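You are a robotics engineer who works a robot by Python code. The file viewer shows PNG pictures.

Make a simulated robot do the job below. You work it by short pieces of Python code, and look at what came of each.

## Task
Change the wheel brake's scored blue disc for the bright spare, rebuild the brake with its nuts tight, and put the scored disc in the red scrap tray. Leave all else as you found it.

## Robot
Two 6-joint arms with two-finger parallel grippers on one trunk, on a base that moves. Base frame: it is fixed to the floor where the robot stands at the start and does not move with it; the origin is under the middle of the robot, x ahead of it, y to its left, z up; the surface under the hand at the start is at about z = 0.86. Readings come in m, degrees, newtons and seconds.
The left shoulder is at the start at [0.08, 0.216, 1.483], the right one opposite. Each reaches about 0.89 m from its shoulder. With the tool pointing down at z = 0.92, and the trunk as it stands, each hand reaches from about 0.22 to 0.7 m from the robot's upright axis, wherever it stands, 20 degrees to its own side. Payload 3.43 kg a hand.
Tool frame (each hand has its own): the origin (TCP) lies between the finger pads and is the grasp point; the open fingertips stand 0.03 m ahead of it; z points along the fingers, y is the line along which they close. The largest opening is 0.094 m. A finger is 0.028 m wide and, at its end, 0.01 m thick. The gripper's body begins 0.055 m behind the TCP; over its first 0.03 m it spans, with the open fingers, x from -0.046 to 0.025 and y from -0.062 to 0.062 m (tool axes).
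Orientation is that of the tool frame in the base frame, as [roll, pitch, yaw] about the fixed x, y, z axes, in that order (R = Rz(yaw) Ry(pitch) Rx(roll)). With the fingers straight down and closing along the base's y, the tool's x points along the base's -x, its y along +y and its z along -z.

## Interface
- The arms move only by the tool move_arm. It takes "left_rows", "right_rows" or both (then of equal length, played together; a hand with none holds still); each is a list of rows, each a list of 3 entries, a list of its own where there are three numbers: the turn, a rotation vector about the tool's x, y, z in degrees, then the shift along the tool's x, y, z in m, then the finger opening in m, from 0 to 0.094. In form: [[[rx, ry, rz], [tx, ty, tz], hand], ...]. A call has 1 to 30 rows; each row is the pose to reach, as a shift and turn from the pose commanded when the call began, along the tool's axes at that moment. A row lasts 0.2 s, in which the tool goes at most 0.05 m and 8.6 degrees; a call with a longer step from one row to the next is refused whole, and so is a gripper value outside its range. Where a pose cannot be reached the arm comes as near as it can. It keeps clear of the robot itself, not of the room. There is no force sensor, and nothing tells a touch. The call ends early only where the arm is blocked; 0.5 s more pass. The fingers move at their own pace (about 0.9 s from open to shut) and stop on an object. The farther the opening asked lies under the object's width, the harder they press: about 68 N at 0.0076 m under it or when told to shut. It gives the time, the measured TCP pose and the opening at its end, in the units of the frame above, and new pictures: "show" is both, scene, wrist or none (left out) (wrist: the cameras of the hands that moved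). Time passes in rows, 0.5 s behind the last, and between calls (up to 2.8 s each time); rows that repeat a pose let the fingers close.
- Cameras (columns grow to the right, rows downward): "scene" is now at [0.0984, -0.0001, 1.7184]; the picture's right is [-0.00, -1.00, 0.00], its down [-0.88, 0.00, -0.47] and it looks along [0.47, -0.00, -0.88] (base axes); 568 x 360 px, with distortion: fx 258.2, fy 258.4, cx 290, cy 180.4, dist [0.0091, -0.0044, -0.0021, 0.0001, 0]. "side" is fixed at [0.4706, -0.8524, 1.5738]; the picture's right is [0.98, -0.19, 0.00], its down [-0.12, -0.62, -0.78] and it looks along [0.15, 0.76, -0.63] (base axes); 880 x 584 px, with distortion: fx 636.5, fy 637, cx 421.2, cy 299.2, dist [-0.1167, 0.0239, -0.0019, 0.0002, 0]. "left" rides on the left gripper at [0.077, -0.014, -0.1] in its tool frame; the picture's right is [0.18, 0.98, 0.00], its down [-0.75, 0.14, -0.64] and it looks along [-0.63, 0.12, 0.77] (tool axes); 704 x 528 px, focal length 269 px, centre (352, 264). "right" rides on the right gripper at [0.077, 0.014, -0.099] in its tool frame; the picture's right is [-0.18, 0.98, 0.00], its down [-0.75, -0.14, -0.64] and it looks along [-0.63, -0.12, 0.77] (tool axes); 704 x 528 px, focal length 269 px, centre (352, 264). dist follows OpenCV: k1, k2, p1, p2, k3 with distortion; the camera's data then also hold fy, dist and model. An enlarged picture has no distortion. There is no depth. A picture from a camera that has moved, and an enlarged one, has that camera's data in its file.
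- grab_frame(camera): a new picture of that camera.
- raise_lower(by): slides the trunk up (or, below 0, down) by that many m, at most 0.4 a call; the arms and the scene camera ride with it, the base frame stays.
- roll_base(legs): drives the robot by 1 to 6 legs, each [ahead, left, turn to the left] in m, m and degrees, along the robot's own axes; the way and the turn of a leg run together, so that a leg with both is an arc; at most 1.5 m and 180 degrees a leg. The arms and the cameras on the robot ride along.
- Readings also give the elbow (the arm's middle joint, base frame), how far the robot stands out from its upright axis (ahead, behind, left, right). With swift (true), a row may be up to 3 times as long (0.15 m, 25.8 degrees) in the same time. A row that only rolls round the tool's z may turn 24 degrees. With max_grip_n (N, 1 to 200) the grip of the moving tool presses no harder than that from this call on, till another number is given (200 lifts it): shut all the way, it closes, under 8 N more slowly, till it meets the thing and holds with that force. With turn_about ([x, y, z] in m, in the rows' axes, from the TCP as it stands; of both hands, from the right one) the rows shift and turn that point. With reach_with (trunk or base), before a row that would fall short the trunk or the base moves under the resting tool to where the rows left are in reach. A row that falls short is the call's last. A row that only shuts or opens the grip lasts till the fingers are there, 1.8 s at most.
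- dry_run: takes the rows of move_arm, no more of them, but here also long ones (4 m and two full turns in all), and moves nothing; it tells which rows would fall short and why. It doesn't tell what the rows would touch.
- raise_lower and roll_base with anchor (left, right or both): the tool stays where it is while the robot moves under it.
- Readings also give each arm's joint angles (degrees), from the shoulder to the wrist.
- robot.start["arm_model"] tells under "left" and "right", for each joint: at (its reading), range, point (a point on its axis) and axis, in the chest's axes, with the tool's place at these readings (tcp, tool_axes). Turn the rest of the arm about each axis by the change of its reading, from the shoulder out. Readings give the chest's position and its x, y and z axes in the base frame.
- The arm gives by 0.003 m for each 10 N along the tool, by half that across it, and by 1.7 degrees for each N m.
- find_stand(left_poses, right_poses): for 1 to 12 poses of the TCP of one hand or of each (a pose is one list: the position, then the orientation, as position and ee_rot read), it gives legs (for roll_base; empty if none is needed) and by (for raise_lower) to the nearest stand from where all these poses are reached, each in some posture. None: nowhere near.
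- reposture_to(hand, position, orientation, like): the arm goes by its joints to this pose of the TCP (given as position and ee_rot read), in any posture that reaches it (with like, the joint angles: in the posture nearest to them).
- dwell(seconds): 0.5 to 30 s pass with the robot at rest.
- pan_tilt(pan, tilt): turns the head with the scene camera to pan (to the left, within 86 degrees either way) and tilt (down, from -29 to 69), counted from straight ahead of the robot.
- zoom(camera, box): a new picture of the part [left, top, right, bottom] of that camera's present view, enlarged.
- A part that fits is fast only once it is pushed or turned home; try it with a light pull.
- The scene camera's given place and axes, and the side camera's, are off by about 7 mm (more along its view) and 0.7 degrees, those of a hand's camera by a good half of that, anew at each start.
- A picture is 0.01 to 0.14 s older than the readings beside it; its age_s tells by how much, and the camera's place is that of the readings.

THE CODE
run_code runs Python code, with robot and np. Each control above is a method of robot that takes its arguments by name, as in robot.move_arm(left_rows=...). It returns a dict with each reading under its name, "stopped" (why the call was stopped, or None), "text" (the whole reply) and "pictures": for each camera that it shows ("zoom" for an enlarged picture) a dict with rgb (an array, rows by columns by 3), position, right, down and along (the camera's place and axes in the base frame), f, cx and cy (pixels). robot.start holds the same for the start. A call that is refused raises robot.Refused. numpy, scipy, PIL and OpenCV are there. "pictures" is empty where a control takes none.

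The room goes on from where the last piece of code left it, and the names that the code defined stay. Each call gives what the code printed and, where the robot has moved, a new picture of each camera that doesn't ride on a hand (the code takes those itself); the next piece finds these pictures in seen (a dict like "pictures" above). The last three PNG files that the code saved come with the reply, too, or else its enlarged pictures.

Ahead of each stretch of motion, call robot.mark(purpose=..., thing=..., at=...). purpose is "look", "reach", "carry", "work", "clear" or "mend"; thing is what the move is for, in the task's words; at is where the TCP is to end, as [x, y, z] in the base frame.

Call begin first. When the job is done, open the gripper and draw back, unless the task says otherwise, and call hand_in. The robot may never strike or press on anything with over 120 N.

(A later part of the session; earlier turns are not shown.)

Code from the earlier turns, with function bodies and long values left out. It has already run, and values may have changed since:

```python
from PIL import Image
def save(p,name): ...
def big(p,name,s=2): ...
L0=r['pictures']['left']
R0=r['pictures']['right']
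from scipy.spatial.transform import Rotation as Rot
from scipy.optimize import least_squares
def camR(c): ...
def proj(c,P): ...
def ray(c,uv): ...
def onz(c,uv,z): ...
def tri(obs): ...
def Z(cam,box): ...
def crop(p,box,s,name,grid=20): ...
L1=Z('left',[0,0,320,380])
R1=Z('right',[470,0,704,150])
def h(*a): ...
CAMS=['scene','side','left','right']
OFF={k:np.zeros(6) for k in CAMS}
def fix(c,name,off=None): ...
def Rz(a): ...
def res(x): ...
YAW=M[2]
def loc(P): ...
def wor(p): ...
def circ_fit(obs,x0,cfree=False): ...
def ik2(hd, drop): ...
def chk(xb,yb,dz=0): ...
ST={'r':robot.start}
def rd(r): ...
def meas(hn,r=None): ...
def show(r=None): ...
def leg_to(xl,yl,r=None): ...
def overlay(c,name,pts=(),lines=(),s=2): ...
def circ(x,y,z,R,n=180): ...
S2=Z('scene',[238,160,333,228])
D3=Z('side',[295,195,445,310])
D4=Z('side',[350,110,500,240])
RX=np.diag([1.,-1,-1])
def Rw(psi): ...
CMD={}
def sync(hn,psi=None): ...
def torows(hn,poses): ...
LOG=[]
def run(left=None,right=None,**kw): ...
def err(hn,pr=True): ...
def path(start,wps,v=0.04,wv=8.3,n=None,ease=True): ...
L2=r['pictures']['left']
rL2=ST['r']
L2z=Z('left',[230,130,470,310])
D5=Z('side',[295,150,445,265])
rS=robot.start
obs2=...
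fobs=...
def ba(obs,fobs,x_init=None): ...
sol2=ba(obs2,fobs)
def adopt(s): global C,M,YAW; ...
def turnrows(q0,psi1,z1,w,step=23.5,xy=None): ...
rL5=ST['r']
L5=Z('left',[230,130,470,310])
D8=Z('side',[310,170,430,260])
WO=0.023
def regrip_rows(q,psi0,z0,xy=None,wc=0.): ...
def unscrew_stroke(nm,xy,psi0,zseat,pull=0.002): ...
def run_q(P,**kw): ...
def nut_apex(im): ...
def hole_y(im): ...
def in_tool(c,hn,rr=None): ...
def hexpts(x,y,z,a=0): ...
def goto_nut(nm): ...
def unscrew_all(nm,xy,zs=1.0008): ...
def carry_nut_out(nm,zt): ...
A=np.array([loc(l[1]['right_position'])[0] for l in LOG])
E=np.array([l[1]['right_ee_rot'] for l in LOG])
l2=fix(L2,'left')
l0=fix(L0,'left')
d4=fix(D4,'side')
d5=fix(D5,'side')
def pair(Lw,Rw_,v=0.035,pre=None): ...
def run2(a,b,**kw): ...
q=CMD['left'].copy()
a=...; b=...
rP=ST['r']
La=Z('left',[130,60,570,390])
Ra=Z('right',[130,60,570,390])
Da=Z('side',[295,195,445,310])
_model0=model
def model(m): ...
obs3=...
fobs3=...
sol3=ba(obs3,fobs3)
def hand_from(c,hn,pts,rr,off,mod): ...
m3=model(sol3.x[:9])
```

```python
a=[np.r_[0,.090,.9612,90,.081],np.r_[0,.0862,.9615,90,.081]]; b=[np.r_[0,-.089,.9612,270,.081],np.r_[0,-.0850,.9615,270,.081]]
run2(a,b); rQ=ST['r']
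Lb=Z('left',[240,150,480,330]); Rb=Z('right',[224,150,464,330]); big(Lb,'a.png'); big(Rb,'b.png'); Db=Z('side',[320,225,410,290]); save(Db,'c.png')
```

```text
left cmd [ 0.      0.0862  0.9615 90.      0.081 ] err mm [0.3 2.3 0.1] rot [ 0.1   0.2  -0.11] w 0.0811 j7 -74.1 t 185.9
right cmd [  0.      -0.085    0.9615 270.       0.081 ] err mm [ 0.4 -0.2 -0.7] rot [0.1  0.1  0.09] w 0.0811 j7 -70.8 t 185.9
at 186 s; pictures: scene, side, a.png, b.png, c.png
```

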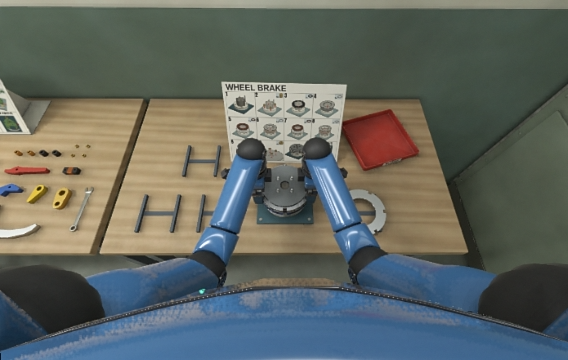

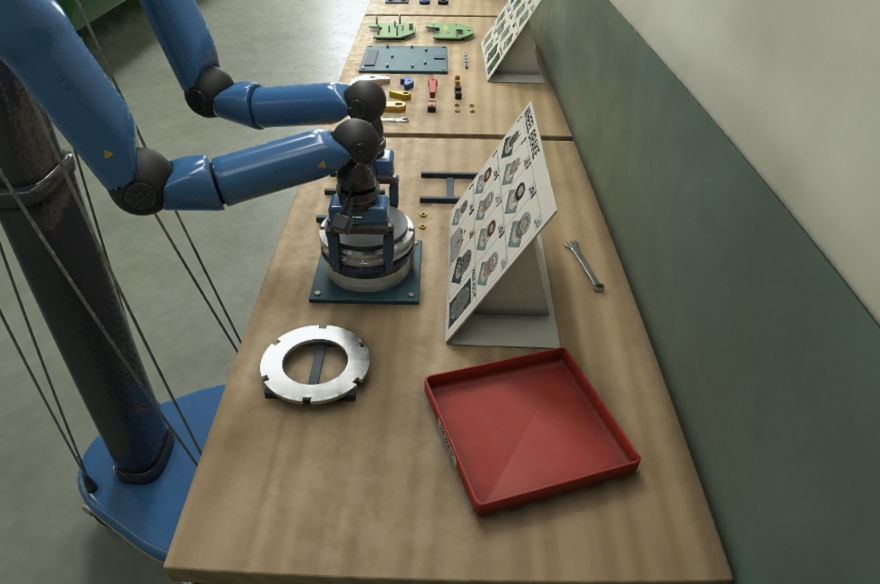

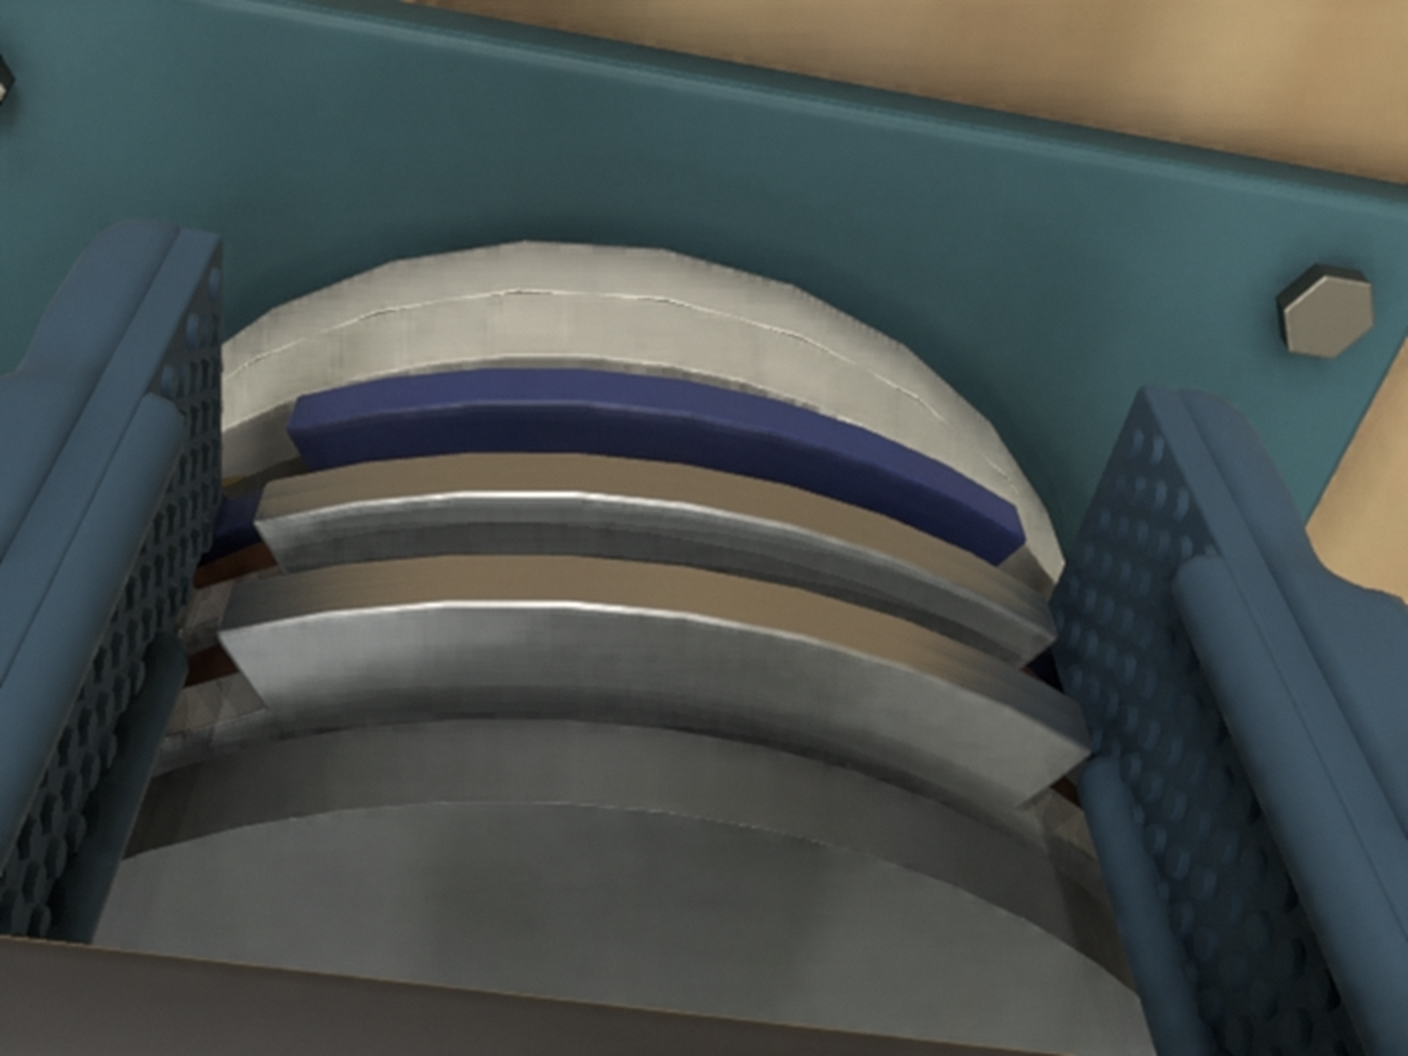

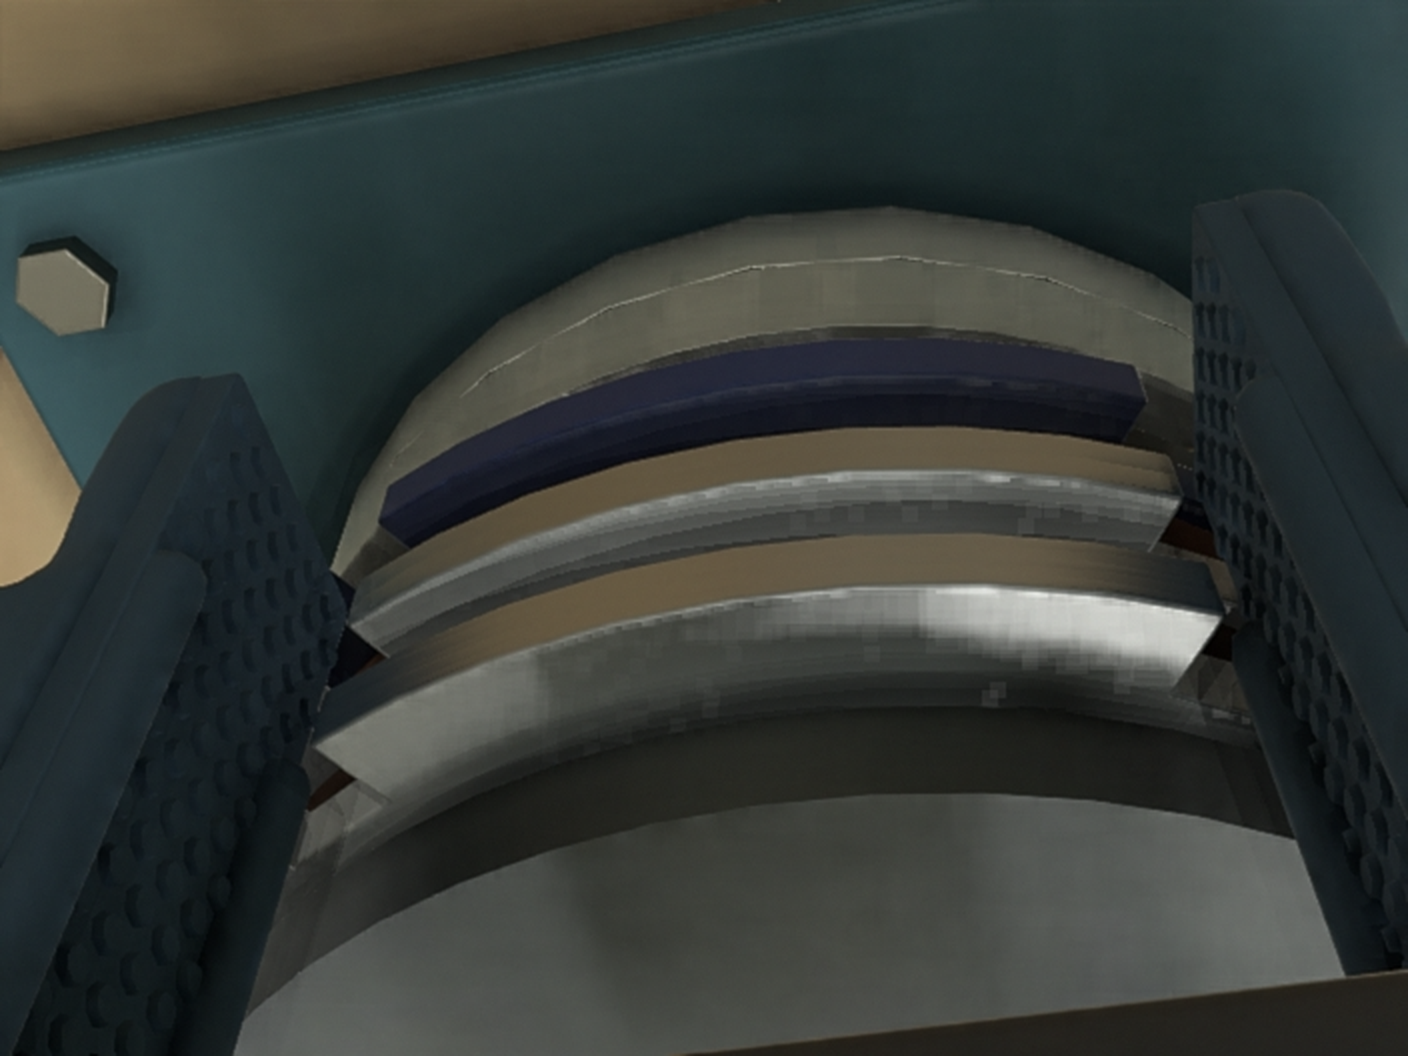

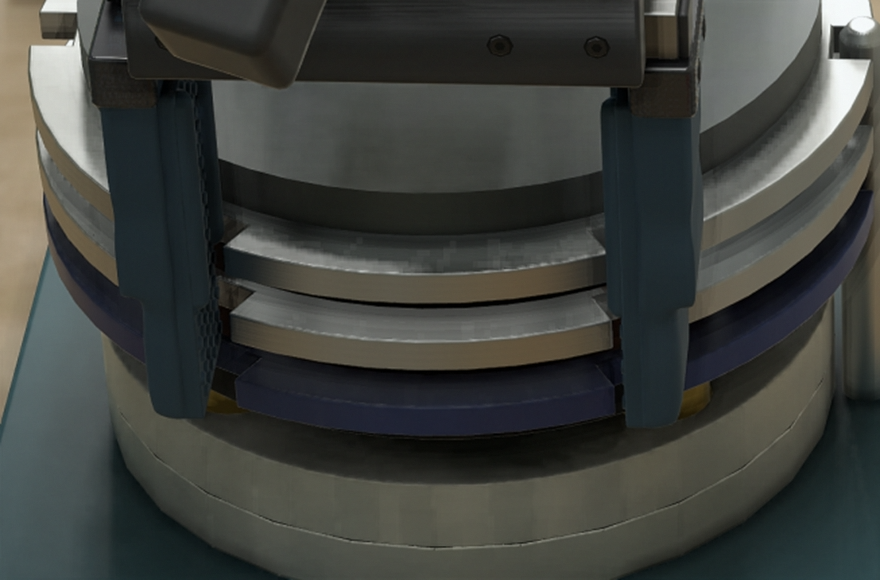

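```python
def tool_cam(c,hn,rr,off):
    p,R=meas(hn,rr); c=fix(c,hn,off); c2=dict(c); c2['position']=R.T@(c['position']-p)
    for k in('right','down','along'): c2[k]=R.T@c[k]
    return c2
def teeth_fit(ct,pts,W=0.0743):
    # pts: list of (side, level dz (down positive), uv); returns tool-frame x,y,z of the mid of first level, yaw
    def f(x):
        r=[]
        for sg,dz,uv in pts: r+=list(proj(ct,[x[0]-sg*W/2*x[3],x[1]+sg*W/2,x[2]+dz])[0]-uv)
        return r
    s=least_squares(f,[-.008,0,.005,0],x_scale=.001); return (s.x[:3]*1000).round(1),round(np.degrees(s.x[3]),2),s.fun.round(1)
pl=[(-1,0,h(218,632)),(1,0,h(1092,752)),(-1,.016,h(255,520)),(1,.016,h(1056,637)),(-1,.032,h(288,428)),(1,.032,h(1024,541))]
pr=[(-1,0,h(313,742)),(1,0,h(1226,612)),(-1,.016,h(348,625)),(1,.016,h(1182,496)),(-1,.032,h(379,522)),(1,.032,h(1146,400))]
for s in (sol2,sol3):
    for hn,c,pts,i,fp in(('left',Lb,pl,2,[(1,-1,h(220,235)),(1,1,h(1144,388)),(-1,1,h(1052,600)),(-1,-1,h(222,490))]),('right',Rb,pr,3,[(1,-1,h(240,375)),(1,1,h(1196,205)),(-1,-1,h(347,610))])):
        ct=tool_cam(c,hn,rQ,s.x[9+6*i:15+6*i]); print(hn,teeth_fit(ct,pts))
        print('   pad corners at z=.0295',(onz(ct,[f[2] for f in fp],.0295)*1000).round(1).tolist())
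```

```text
left (array([-10. ,  -1.9,   3.3]), np.float64(0.27), array([ 0.2,  0.6,  0.1,  0.5,  0.4,  0.3, -0.4,  0.2, -0.4, -0.9, -0.1, -0.8]))
   pad corners at z=.0295 [[11.7, -44.3, 29.5], [11.5, 38.2, 29.5], [-13.1, 38.1, 29.5], [-14.3, -44.0, 29.5]]
right (array([-6.1, -0.2,  2.4]), np.float64(0.17), array([-0.5,  1. , -0.1,  0.4,  0.4, -0.9,  0. ,  0.1,  0.4, -0.3, -0.2, -0.5]))
   pad corners at z=.0295 [[14.4, -42.2, 29.5], [14.6, 40.7, 29.5], [-12.4, -42.1, 29.5]]
left (array([-10.1,  -1.5,   3.5]), np.float64(0.12), array([ 0.1,  0.5, -0. ,  0.5,  0.4,  0.3, -0.4,  0.2, -0.3, -0.9,  0.1, -0.8]))
   pad corners at z=.0295 [[11.7, -44.0, 29.5], [11.6, 38.4, 29.5], [-12.9, 38.3, 29.5], [-14.3, -43.6, 29.5]]
right (array([-6.2, -0.2,  2.9]), np.float64(0.09), array([-0.2,  1.2,  0. ,  0.5,  0.4, -0.9, -0. ,  0.1,  0.2, -0.5, -0.4, -0.6]))
   pad corners at z=.0295 [[14.4, -42.0, 29.5], [14.7, 40.5, 29.5], [-12.3, -41.9, 29.5]]
at 186 s; pictures: none, as the robot has not moved
```

```python
for nm,c,rr,hn in(('L0',L0,rS,'left'),('L2',L2,rL2,'left'),('L2z',L2z,rL2,'left'),('L5',L5,rL5,'left'),('La',La,rP,'left'),('Lb',Lb,rQ,'left'),('R0',R0,rS,'right'),('Ra',Ra,rP,'right'),('Rb',Rb,rQ,'right')):
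    t=tool_cam(c,hn,rr,np.zeros(6)); print(nm,(t['position']*1000).round(1),t['right'],t['along'],loc(c['position'])[0])
r=robot.zoom(camera='left',box=[240,150,480,330]); print(r.keys()); print(r['pictures']['zoom']['position'],Lb['position'])
r=robot.grab_frame(camera='left'); print(r.keys(),r['pictures']['left']['position'],r['text'])
```

```text
L0 [ 78.6 -14.7 -99.7] [0.1842 0.9829 0.0003] [-0.6307  0.118   0.767 ] [-0.1713  0.1186  1.0992]
L2 [ 77.4 -13.3 -98.3] [0.1826 0.9832 0.0021] [-0.6301  0.1154  0.7679] [0.0968 0.0317 1.1267]
L2z [ 77.4 -13.3 -98.3] [0.1826 0.9832 0.0021] [-0.6301  0.1154  0.7679] [0.0968 0.0317 1.1267]
L5 [  77.3  -12.  -100.2] [ 0.1852  0.9827 -0.0001] [-0.6313  0.119   0.7664] [ 0.0825 -0.0283  1.101 ]
La [ 76.  -15.6 -98.7] [ 0.1838  0.983  -0.0016] [-0.6302  0.1191  0.7673] [-0.0159  0.1726  1.0584]
Lb [ 75.8 -17.7 -97.4] [ 0.184   0.9829 -0.0028] [-0.6325  0.1206  0.7651] [-0.0169  0.1641  1.0592]
R0 [ 77.3  14.7 -98.4] [-0.1835  0.983   0.0007] [-0.6291 -0.118   0.7683] [ 0.0374 -0.2517  1.2026]
Ra [ 77.6  14.7 -98.9] [-0.1829  0.9831 -0.0003] [-0.6322 -0.1174  0.7659] [-0.0143 -0.1728  1.0586]
Rb [ 78.8  13.8 -98.3] [-0.1856  0.9826 -0.0009] [-0.6312 -0.1185  0.7665] [-0.0131 -0.1642  1.059 ]
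dict_keys(['stopped', 'text', '2.93 times; it has an f, cx and cy of its own', 'pictures'])
[0.5839 0.2975 1.0592] [0.5839 0.2975 1.0592]
dict_keys(['stopped', 'text', 'taken', 'pictures']) [0.5839 0.2975 1.0592] taken
at 186 s; pictures: 133_zoom.png
```

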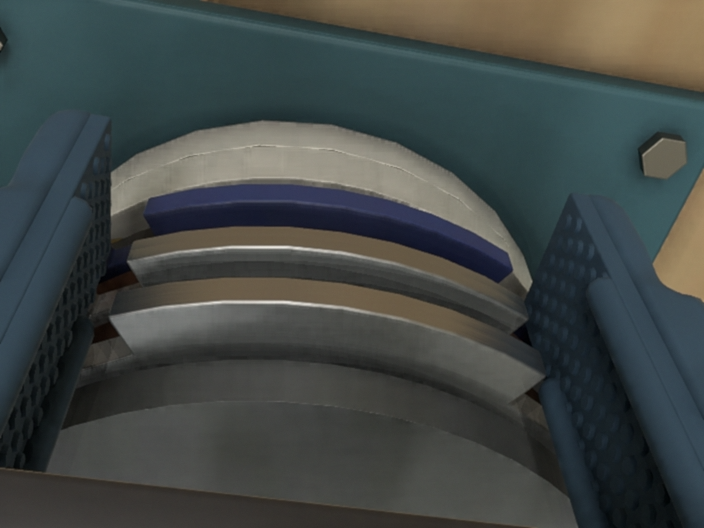

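```python
def mount(hn):
    s=1 if hn=='left' else -1
    right=np.array([.184*s,.983,0]); along=np.array([-.631,.118*s,.767]); along/=np.linalg.norm(along); right-=along*(right@along); right/=np.linalg.norm(right)
    return np.array([.0772,-.0143*s,-.0992]),np.stack([right,np.cross(along,right),along],1)
HOFF={'left':np.zeros(6),'right':np.zeros(6)}
def hcam(c,hn,q=None,off=None,dev=None):
    "hand camera in tool frame (q None) or in the local frame at commanded pose q"
    t,R=mount(hn); off=HOFF[hn] if off is None else off
    t=t+R@off[:3]; R=R@Rot.from_rotvec(off[3:]).as_matrix()
    if q is not None:
        Q=Rz(q[3])@RX; p=np.array(q[:3],float)
        if dev is not None: p=p+dev[:3]; Q=Rot.from_rotvec(dev[3:]).as_matrix()@Q
        t=p+Q@t; R=Q@R
    return dict(rgb=c['rgb'],f=c['f'],cx=c['cx'],cy=c['cy'],position=t,right=R[:,0],down=R[:,1],along=R[:,2])
def lcam(c,name,off=None):
    c=fix(c,name,off); c2=dict(c); c2['position']=loc(c['position'])[0]
    for k in('right','down','along'): c2[k]=Rz(-YAW)@c[k]
    return c2
def bmodel(m):
    cx,cy,yaw,s,zs,b,zb,rp,zp,th,Rr,z3,dz=m; R=Rz(yaw); Cc=np.array([cx,cy,0]); d={}
    for n,(i,j) in dict(FL=(1,1),FR=(1,-1),NL=(-1,1),NR=(-1,-1)).items():
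        d['s'+n]=Cc+R@[i*s,j*s,zs]; d['b'+n]=Cc+R@[i*b,j*b,zb]
    d['pin']=Cc+R@[rp,0,zp]
    for lv,k in(('3',0),('2',1),('1',2)):
        for nm,a in dict(LN=90+th,LF=90-th,RF=-90+th,RN=-90-th).items(): d['t'+lv+nm]=Cc+R@[Rr*np.cos(np.radians(a)),Rr*np.sin(np.radians(a)),z3-k*dz]
    return d
def rq(hn,rr,psi): return np.r_[loc(rr[hn+'_position'])[0],psi]
V=[ # hand, picture, pose prior, sigma, uses CMD bias, points
 ('left',L1,rq('left',rS,180-YAW),.0007,0,[(o[2],o[3]) for o in obs2 if o[1] is L1]),
 ('right',R1,rq('right',rS,180-YAW),.0007,0,[(o[2],o[3]) for o in obs2 if o[1] is R1]),
 ('left',[L2,L2z],np.r_[.0193,.0189,1.0284,-.1],.0007,1,[(o[2],o[3],o[1]) for o in obs2 if o[1] is L2 or o[1] is L2z]),
 ('left',L5,np.r_[.0221,.0226,1.0018,310],.001,1,[('sFR',h(1179,305)),('bFL',h(81,137)),('sFL',h(731,620))]),
 ('left',La,np.r_[0,.096,.96,90],.0004,1,[(o[2],o[3]) for o in obs3 if o[1] is La]),
 ('right',Ra,np.r_[0,-.094,.96,270],.0004,1,[(o[2],o[3]) for o in obs3 if o[1] is Ra]),
 ('left',Lb,np.r_[0,.0862,.9615,90],.0004,1,[(n,p[2]) for n,p in zip(['t3LN','t3LF','t2LN','t2LF','t1LN','t1LF'],pl)]+[('bFL',h(1330,317))]),
 ('right',Rb,np.r_[0,-.085,.9615,270],.0004,1,[(n,p[2]) for n,p in zip(['t3RF','t3RN','t2RF','t2RN','t1RF','t1RN'],pr)]+[('bFR',h(62,292))])]
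FX=[(o[0],o[1],o[2],o[3]) for o in obs3 if o[0] in('side','scene')]+[('side',D3,'t1RN',h(602,733)),('side',D3,'t1RF',h(1028,742))]
PAD=[('left',Lb,.0811,1,-1,h(220,235)),('left',Lb,.0811,1,1,h(1144,388)),('left',Lb,.0811,-1,1,h(1052,600)),('left',L2z,.0298,1,-1,h(577,402)),('left',L2z,.0298,1,1,h(930,461)),('left',L2z,.0298,-1,1,h(858,706)),
     ('right',Rb,.0811,1,-1,h(240,375)),('right',Rb,.0811,1,1,h(1196,205)),('right',Rb,.0811,-1,-1,h(347,610))]
SCR=[('left',La,i,uv) for i,uv in zip((-2,-1,1,2),(h(202,886),h(480,914),h(1079,972),h(1298,993)))]+[('right',Ra,i,uv) for i,uv in zip((-2,-1,1,2),(h(73,1028),h(307,1010),h(954,944),h(1257,915)))]
# right fingertips (outer lower corner region) and body screws seen by the side camera
SS=[(Da,np.r_[0,-.094,.96,270],5,-1,h(890,392)),(Da,np.r_[0,-.094,.96,270],5,-2,h(1000,394)),(Db,np.r_[0,-.085,.9615,270],7,-1,np.array([499,46.])),(Db,np.r_[0,-.085,.9615,270],7,-2,np.array([597,47.])),
    (D8,V[3][2],3,-2,h(843,156)),(D8,V[3][2],3,-1,h(952,118)),(D8,V[3][2],3,1,h(1211,25))]
def unpack(x): return dict(m=x[:13],left=x[13:19],right=x[19:25],side=x[25:31],scene=x[31:37],pad=x[37:40],scr=x[40:44],bl=x[44:47],br=x[47:50],dev=x[50:50+6*len(V)].reshape(-1,6),sdev=x[50+6*len(V):].reshape(-1,3))
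def res2(x,parts=False):
    u=unpack(x); m=bmodel(u['m']); r1=[];r2=[];r3=[];r4=[]
    def dv(i): 
        d=u['dev'][i].copy(); d[:3]+=V[i][4]*(u['bl'] if V[i][0]=='left' else u['br']); return d
    for i,(hn,c,q,sg,ub,pts) in enumerate(V):
        for p in pts: r1+=list((proj(hcam(p[2] if len(p)>2 else c,hn,q,u[hn],dv(i)),m[p[0]])[0]-p[1])/.7)
        r4+=list(u['dev'][i]/np.array([sg]*3+[.002]*3))
    for k,c,n,uv in FX:
        cc=lcam(c,k,u[k])
        if k=='scene': cc['position']=cc['position']+u['sdev'][int(c is S2)]
        r2+=list((proj(cc,m[n])[0]-uv)/.7)
    fx,fd,fz=u['pad']; sx,sa,sb,sz=u['scr']; scr=lambda i:np.array([sx,np.sign(i)*(sa if abs(i)==1 else sb),sz])
    for hn,c,w,ax,ay,uv in PAD: r3+=list((proj(hcam(c,hn,None,u[hn]),[ax*fx,ay*(w/2+fd),fz])[0]-uv)/1.5)
    for hn,c,i,uv in SCR: r3+=list((proj(hcam(c,hn,None,u[hn]),scr(i))[0]-uv)/.7)
    for c,q,vi,i,uv in SS:
        d=dv(vi); P=q[:3]+d[:3]+Rot.from_rotvec(d[3:]).as_matrix()@Rz(q[3])@RX@scr(i); r3+=list((proj(lcam(c,'side',u['side']),P)[0]-uv)/1.)
    for k in CAMS:
        s=1 if k in('scene','side') else 0.6; r4+=list(u[k][:3]/(np.array([.004,.004,.006])*s))+list(u[k][3:]/(np.radians(.45)*s))
    r4+=[(fx-.013)/.001,(fd-.001)/.001,(fz-.0295)/.0006,(sx-.022)/.005]+list(u['bl']/.0005)+list(u['br']/.0005)+list(u['sdev'].ravel()/.001)
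    return (r1,r2,r3,r4) if parts else np.r_[r1,r2,r3,r4]
x0=np.r_[0,0,0,.0225,.982,.085,.875,.084,.962,25.6,.0857,.957,.016,np.zeros(12),OFF['side'],OFF['scene'],.013,.001,.0295,.022,.022,.04,-.062,np.zeros(6+6*len(V)+6)]
xs=np.ones(len(x0))*.001; xs[[2,9]]=.1
sol4=least_squares(res2,x0,x_scale=xs,loss='soft_l1'); U=unpack(sol4.x)
for k,v in U.items(): print(k,(v*1000).round(1))
for p in res2(sol4.x,True): print(np.round(p,1))
```

```text
m [    0.3     0.3   -53.     22.5   982.1    85.3   874.9    84.3   962.7 26065.1    85.7   957.6    16.1]
left [-0.9 -0.3  0.8  6.4 -4.4  7.1]
right [ 1.7 -1.7  5.8 -8.5  1.1  2.1]
side [ -2.5  -6.6 -11.9   3.    3.7  -4.8]
scene [-2.5 -1.7 -0.8 -0.   5.4 -3.1]
pad [13.5  1.  29.5]
scr [ 24.4  21.5  39.2 -64.9]
bl [-0.3 -0.  -0.2]
br [ 0.1 -0.1 -0.1]
dev [[ 0.3 -0.1  0.5 -0.9 -0.   0.5]
 [ 0.   0.3  0.   0.5  0.1 -0.2]
 [ 0.2 -0.2  0.2  0.  -0.6 -1.4]
 [ 0.3  0.4 -1.   1.6 -1.4 -0.3]
 [ 0.1  0.1 -0.1 -0.5 -0.9  0. ]
 [-0.3 -0.5  0.2  0.5  1.2  0.3]
 [-0.6 -0.2  0.   0.8  0.1  1.8]
 [ 0.5  0.4 -0.3  0.7  1.  -0.6]]
sdev [[ 0.2  0.2  0.3]
 [-0.1  0.  -0.2]]
[ 0.2  0.7 -0.3 -0.2  0.   0.1 -0.2 -0.4  0.3  0.  -0.1 -0.   0.8  0.4 -0.6  0.1 -0.5 -0.1  1.7 -0.8 -0.  -0.2 -0.1 -0.   0.9 -0.2 -0.6  0.2 -2.9  0.2  0.3
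  0.1  0.4  1.1 -0.1  0.4  0.2 -1.7 -0.4 -0.4  0.3  2.4  0.8  1.7 -1.2 -0.2  1.8 -0.3  0.2 -1.4 -0.6 -3.1 -0.3 -0.3 -0.5 -0.2  0.5  0.7 -0.5  0.4 -0.2  0.2
  0.6 -0.2  0.3 -0.6 -0.4  1.5 -0.5  0.4  0.6 -0.8  0.   0.3  0.5  0.3 -0.1 -0.4 -0.1 -0.3]
[-0.  -0.4 -0.1  0.2  0.1 -0.  -0.7  0.  -0.1 -0.4  0.5  0.2 -0.3  0.3  0.5 -0.1 -0.2  0.5 -0.4  0.8  0.4 -0.2  0.7  0.3  0.8  0.2 -0.9  0.9  0.1 -0.  -0.4
  0.1 -0.2 -0.5  0.3 -0.4 -0.2  0.6  0.6 -0.1 -0.1  0.5 -0.9 -0.1 -0.3  0.8 -0.2 -0.4  0.3  0.1 -0.3 -0.4 -0.  -0.1  0.2 -0.6]
[   0.3    0.5   -0.1   -0.3   -1.9    5.6    0.2    0.2    0.3   -0.3    0.9   -2.4   -0.3   -0.5    0.3    0.7   -0.5   -0.1    0.8   -0.4   -0.1   -0.7
   -0.7    0.3    0.5    0.9   -0.1    3.4    0.4   -0.6   -0.4    0.2    0.1   -0.9   -0.1    0.5   -0.4    0.6    0.8   -1.    -0.8   -0.2  232.4  -80.6
  126.5  -43.  -131.2   49.9]
[ 0.4 -0.2  0.7 -0.5 -0.   0.2  0.   0.4  0.   0.3  0.  -0.1  0.3 -0.2  0.3  0.  -0.3 -0.7  0.3  0.4 -1.   0.8 -0.7 -0.1  0.2  0.3 -0.2 -0.2 -0.4  0.  -0.7
 -1.4  0.6  0.2  0.6  0.1 -1.6 -0.4  0.   0.4  0.1  0.9  1.3  0.9 -0.8  0.3  0.5 -0.3 -0.6 -0.4 -0.1 -0.   0.7 -0.4 -0.6 -1.7 -2.   0.4  0.5 -0.6 -0.4 -0.1
  0.2  1.4 -0.9  1.5  0.7 -0.7  1.6 -1.8  0.2  0.4  0.5  0.  -0.1  0.5 -0.6 -0.1 -0.5  0.3 -0.2 -0.2  0.2  0.2  0.3 -0.1  0.  -0.2]
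at 186 s; pictures: none, as the robot has not moved
```

```python
SS[4:]=[(D8,V[3][2],3,2,h(843,156)),(D8,V[3][2],3,1,h(952,118)),(D8,V[3][2],3,-1,h(1211,25))]
sol4=least_squares(res2,sol4.x,x_scale=xs,loss='soft_l1'); U=unpack(sol4.x)
for k,v in U.items(): print(k,(v*1000).round(1))
HOFF['left']=U['left'].copy(); HOFF['right']=U['right'].copy(); OFF['side']=U['side'].copy(); OFF['scene']=U['scene'].copy(); BM=bmodel(U['m'])
GL=np.r_[.0008,.0856,.9615,90,0.]; GR=np.r_[0,-.085,.9615,270,0.]
a=GL.copy(); a[4]=.081; b=GR.copy(); b[4]=.081
run2([a,GL],[b,GR])
Lc=Z('left',[240,150,480,330]); Rc=Z('right',[224,150,464,330]); Image.fromarray(np.hstack([Lc['rgb'],Rc['rgb']])).save('a.png'); Dc=Z('side',[310,200,430,290]); save(Dc,'b.png')
```

```text
m [    0.3     0.3   -53.6    22.6   982.1    85.3   875.     84.2   962.7 26047.3    85.8   957.7    16.1]
left [-1.  -0.4  0.6  5.2 -3.1  7.1]
right [ 1.8 -1.9  5.6 -9.6  0.5  2.1]
side [ -0.5  -7.2 -10.4   2.6   1.9  -4.8]
scene [-2.5 -1.3 -1.1  0.4  5.4 -3. ]
pad [13.5  1.1 29.5]
scr [ 24.3  21.6  39.4 -64.8]
bl [-0.2 -0.  -0.2]
br [ 0.1 -0.1 -0.1]
dev [[ 0.2 -0.2  0.5 -1.3 -0.1  0.4]
 [-0.1  0.3 -0.   0.5  0.1 -0. ]
 [ 0.2 -0.1  0.2  0.2 -0.8 -1.8]
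 [ 0.9  0.4 -0.1  0.2  0.7 -0.1]
 [ 0.   0.1 -0.1 -0.3 -0.4 -0.2]
 [-0.3 -0.6  0.2  0.4  1.1  0.2]
 [-0.7 -0.2 -0.1  0.8  0.4  1.6]
 [ 0.5  0.4 -0.4  0.6  0.7 -0.9]]
sdev [[ 0.1  0.1  0.3]
 [-0.1  0.  -0.2]]
left cmd [ 0.0008  0.0856  0.9615 90.      0.    ] err mm [-0.2  2.2  0.3] rot [ 0.    0.2  -0.11] w 0.0754 j7 -74.3 t 187.3
right cmd [  0.      -0.085    0.9615 270.       0.    ] err mm [-0.6 -0.3  0.1] rot [0.1  0.   0.09] w 0.0756 j7 -70.8 t 187.3
at 187 s; pictures: scene, side, a.png, b.png
```

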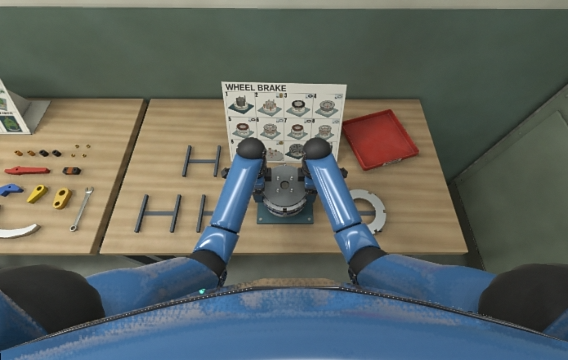

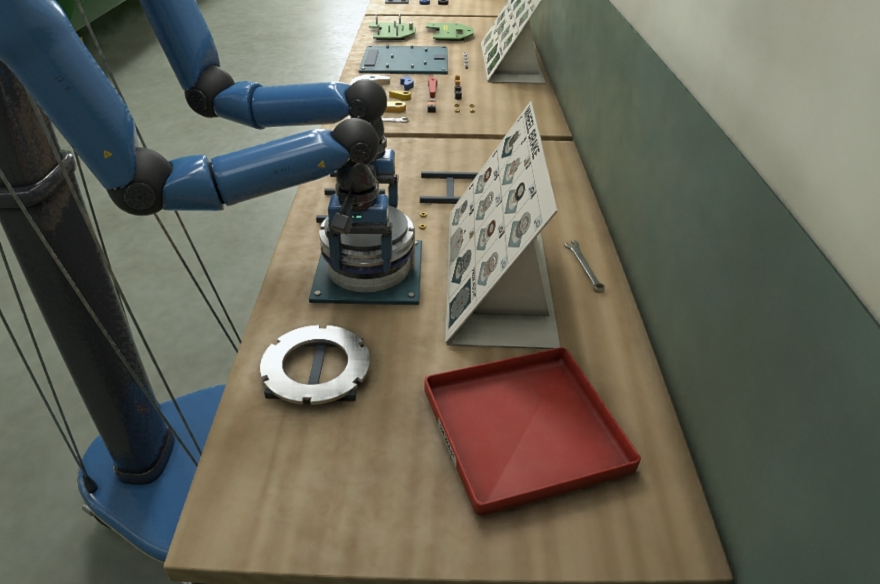

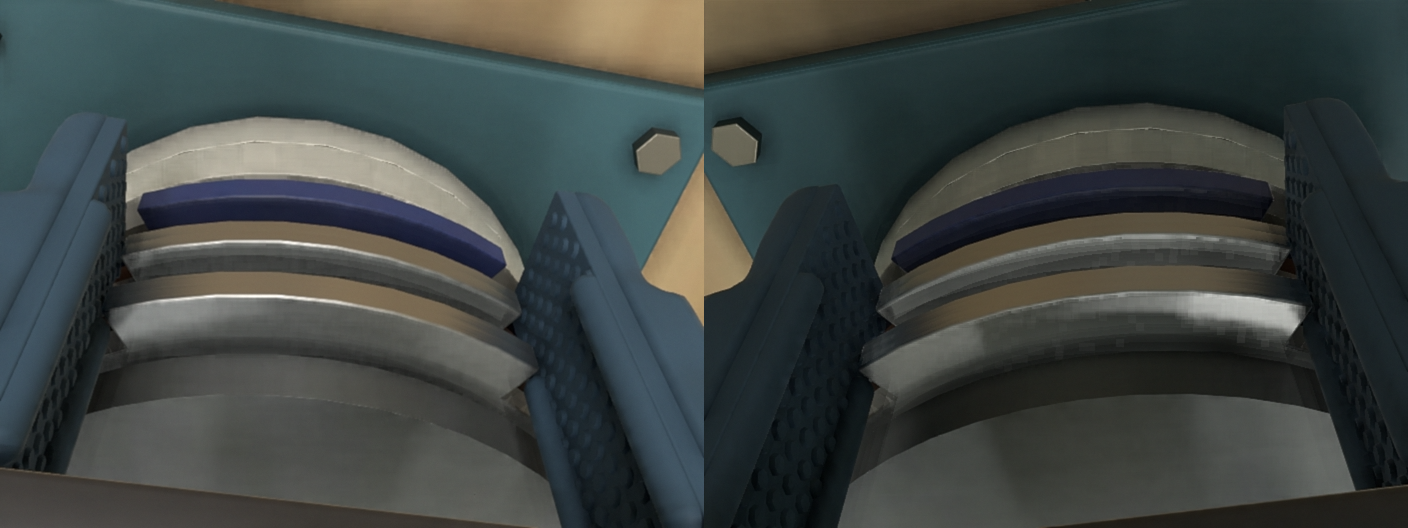

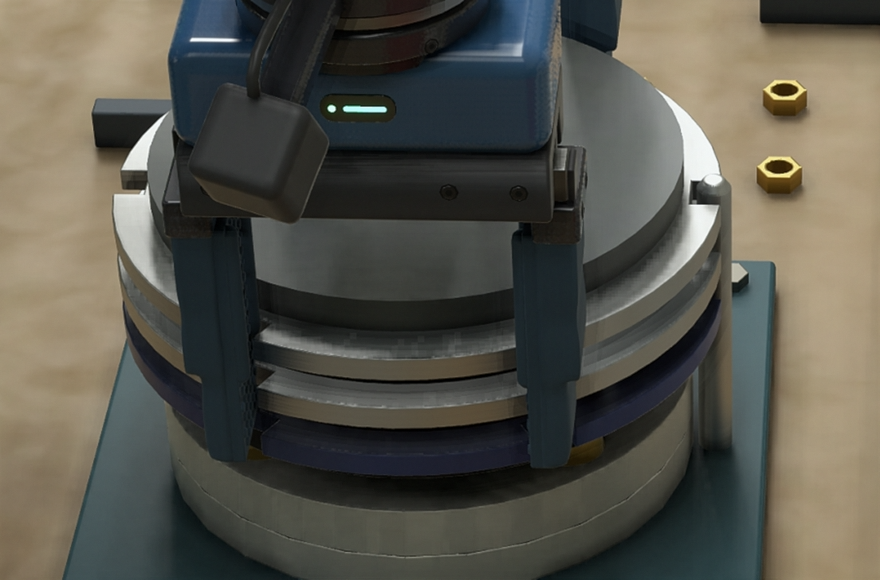

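```python
def both_rows(dlist):
    return [CMD['left']+np.r_[d,0,0] for d in dlist],[CMD['right']+np.r_[d,0,0] for d in dlist]
def look2(name='a.png'):
    l=Z('left',[240,150,480,330]); r=Z('right',[224,150,464,330]); Image.fromarray(np.hstack([l['rgb'],r['rgb']])).save(name); return l,r
robot.mark(purpose='carry',thing='upper disc pack, to the near rest',at=wor([-.059,.237+.0856,.9025])[0].tolist())
run2(*both_rows([[0,0,z] for z in (.002,.005,.008,.012)]))
Ld,Rd=look2(); Dd=Z('side',[310,200,430,290]); save(Dd,'b.png'); Sd=Z('scene',[238,160,333,228]); big(Sd,'c.png')
```

```text
left cmd [ 0.0008  0.0856  0.9735 90.      0.    ] err mm [ 1.9  1.7 -6.8] rot [-0.1   0.3  -0.31] w 0.0754 j7 -74.4 t 188.6
right cmd [  0.      -0.085    0.9735 270.       0.    ] err mm [ 0.6 -0.8 -6.4] rot [-0.1   0.3  -0.01] w 0.0756 j7 -70.5 t 188.6
at 189 s; pictures: scene, side, a.png, b.png, c.png
```

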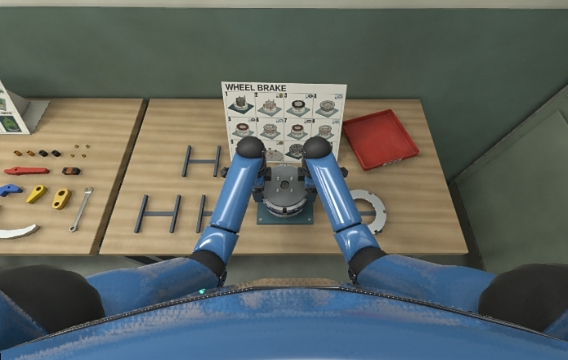

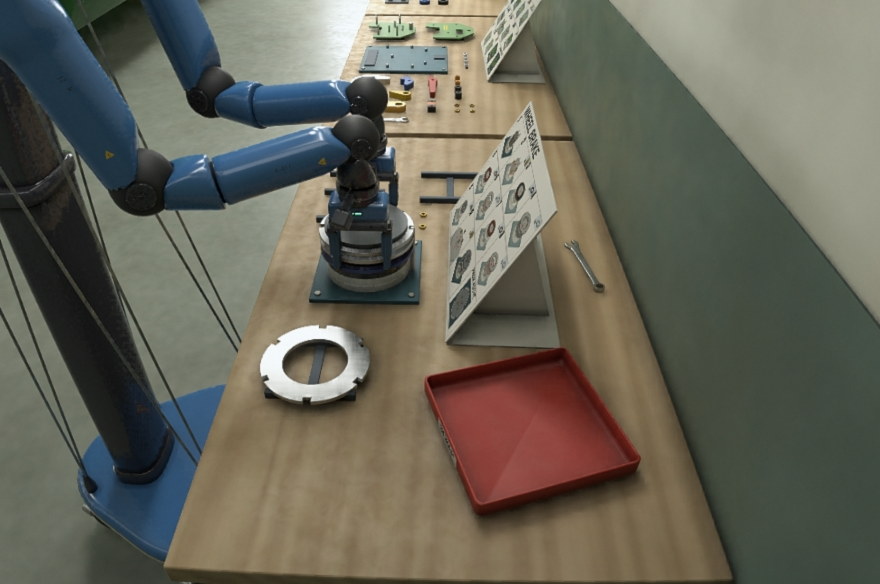

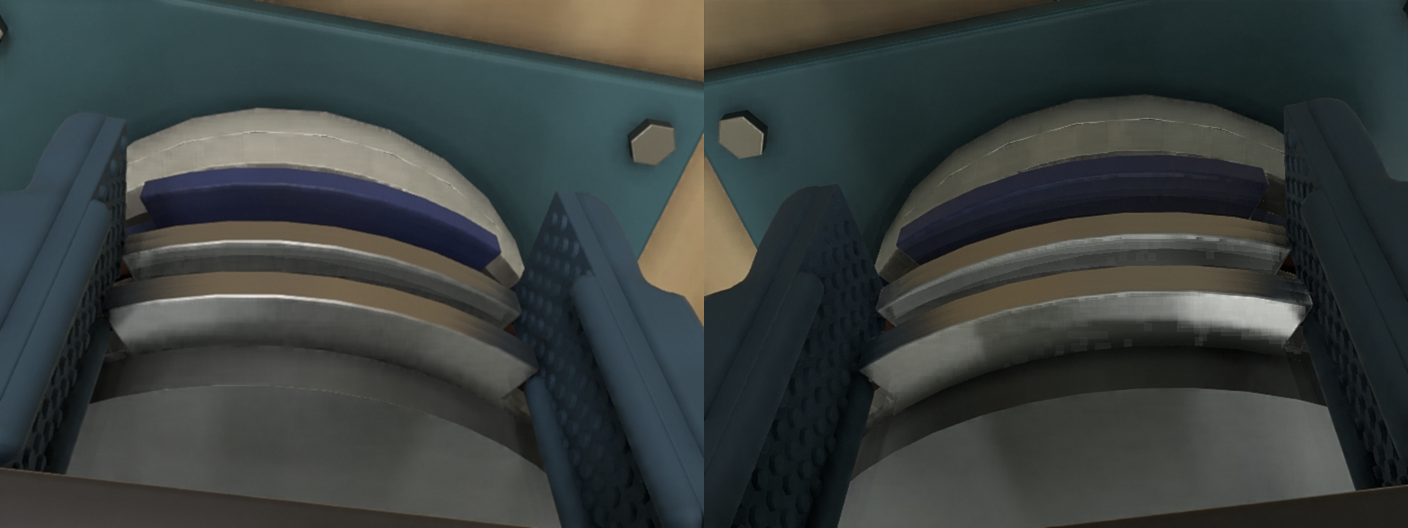

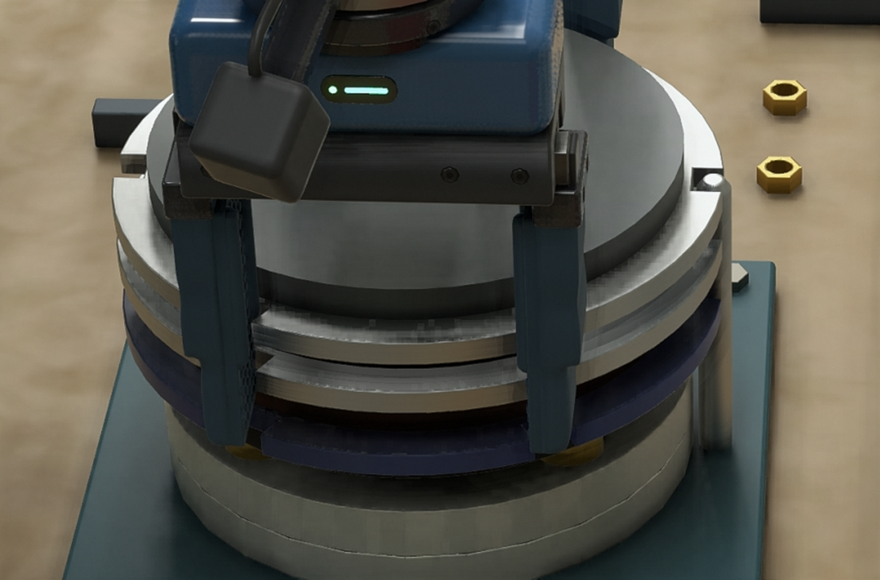

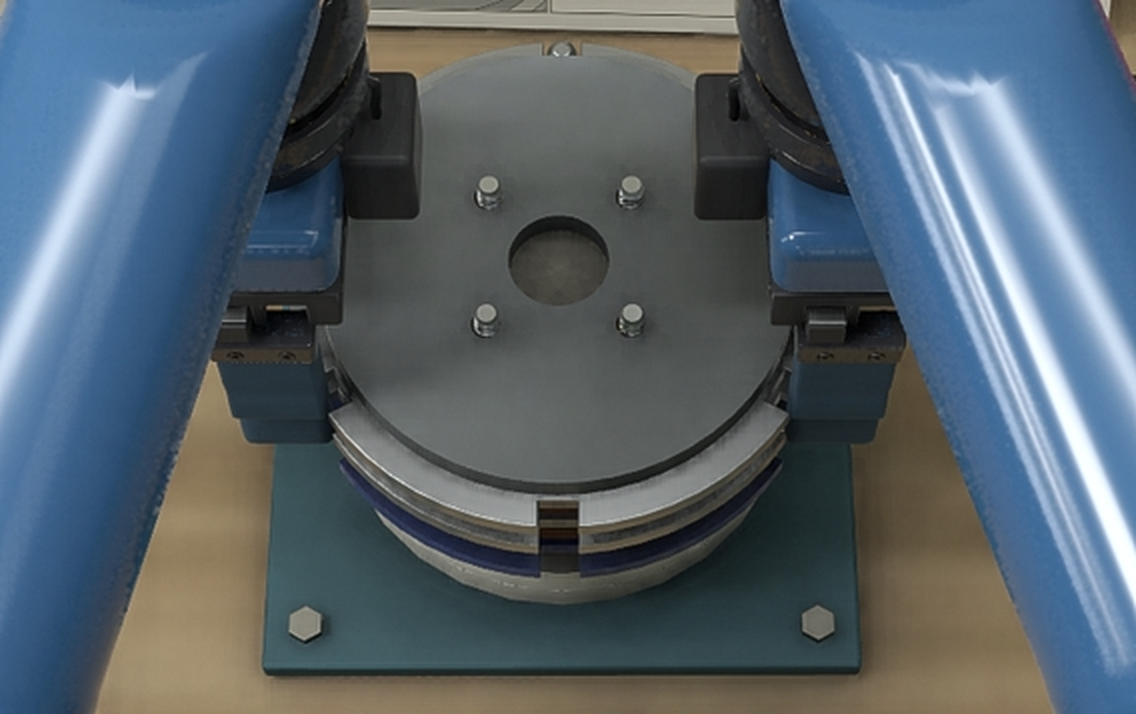

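```python
run2(*both_rows([[0,0,z] for z in (.003,.008,.014,.021,.028,.035,.042,.049,.054,.056)]))
Le,Re=look2(); De=Z('side',[305,175,435,280]); big(De,'b.png'); Se=Z('scene',[238,150,333,218]); big(Se,'c.png')
```

```text
left cmd [ 0.0008  0.0856  1.0295 90.      0.    ] err mm [ 1.5  2.5 -2.3] rot [ 0.5   0.2  -0.41] w 0.0754 j7 -74.4 t 190.9
right cmd [  0.      -0.085    1.0295 270.       0.    ] err mm [ 0.  -0.3  1.8] rot [ 0.3   0.3  -0.01] w 0.0756 j7 -70.4 t 190.9
at 191 s; pictures: scene, side, a.png, b.png, c.png
```

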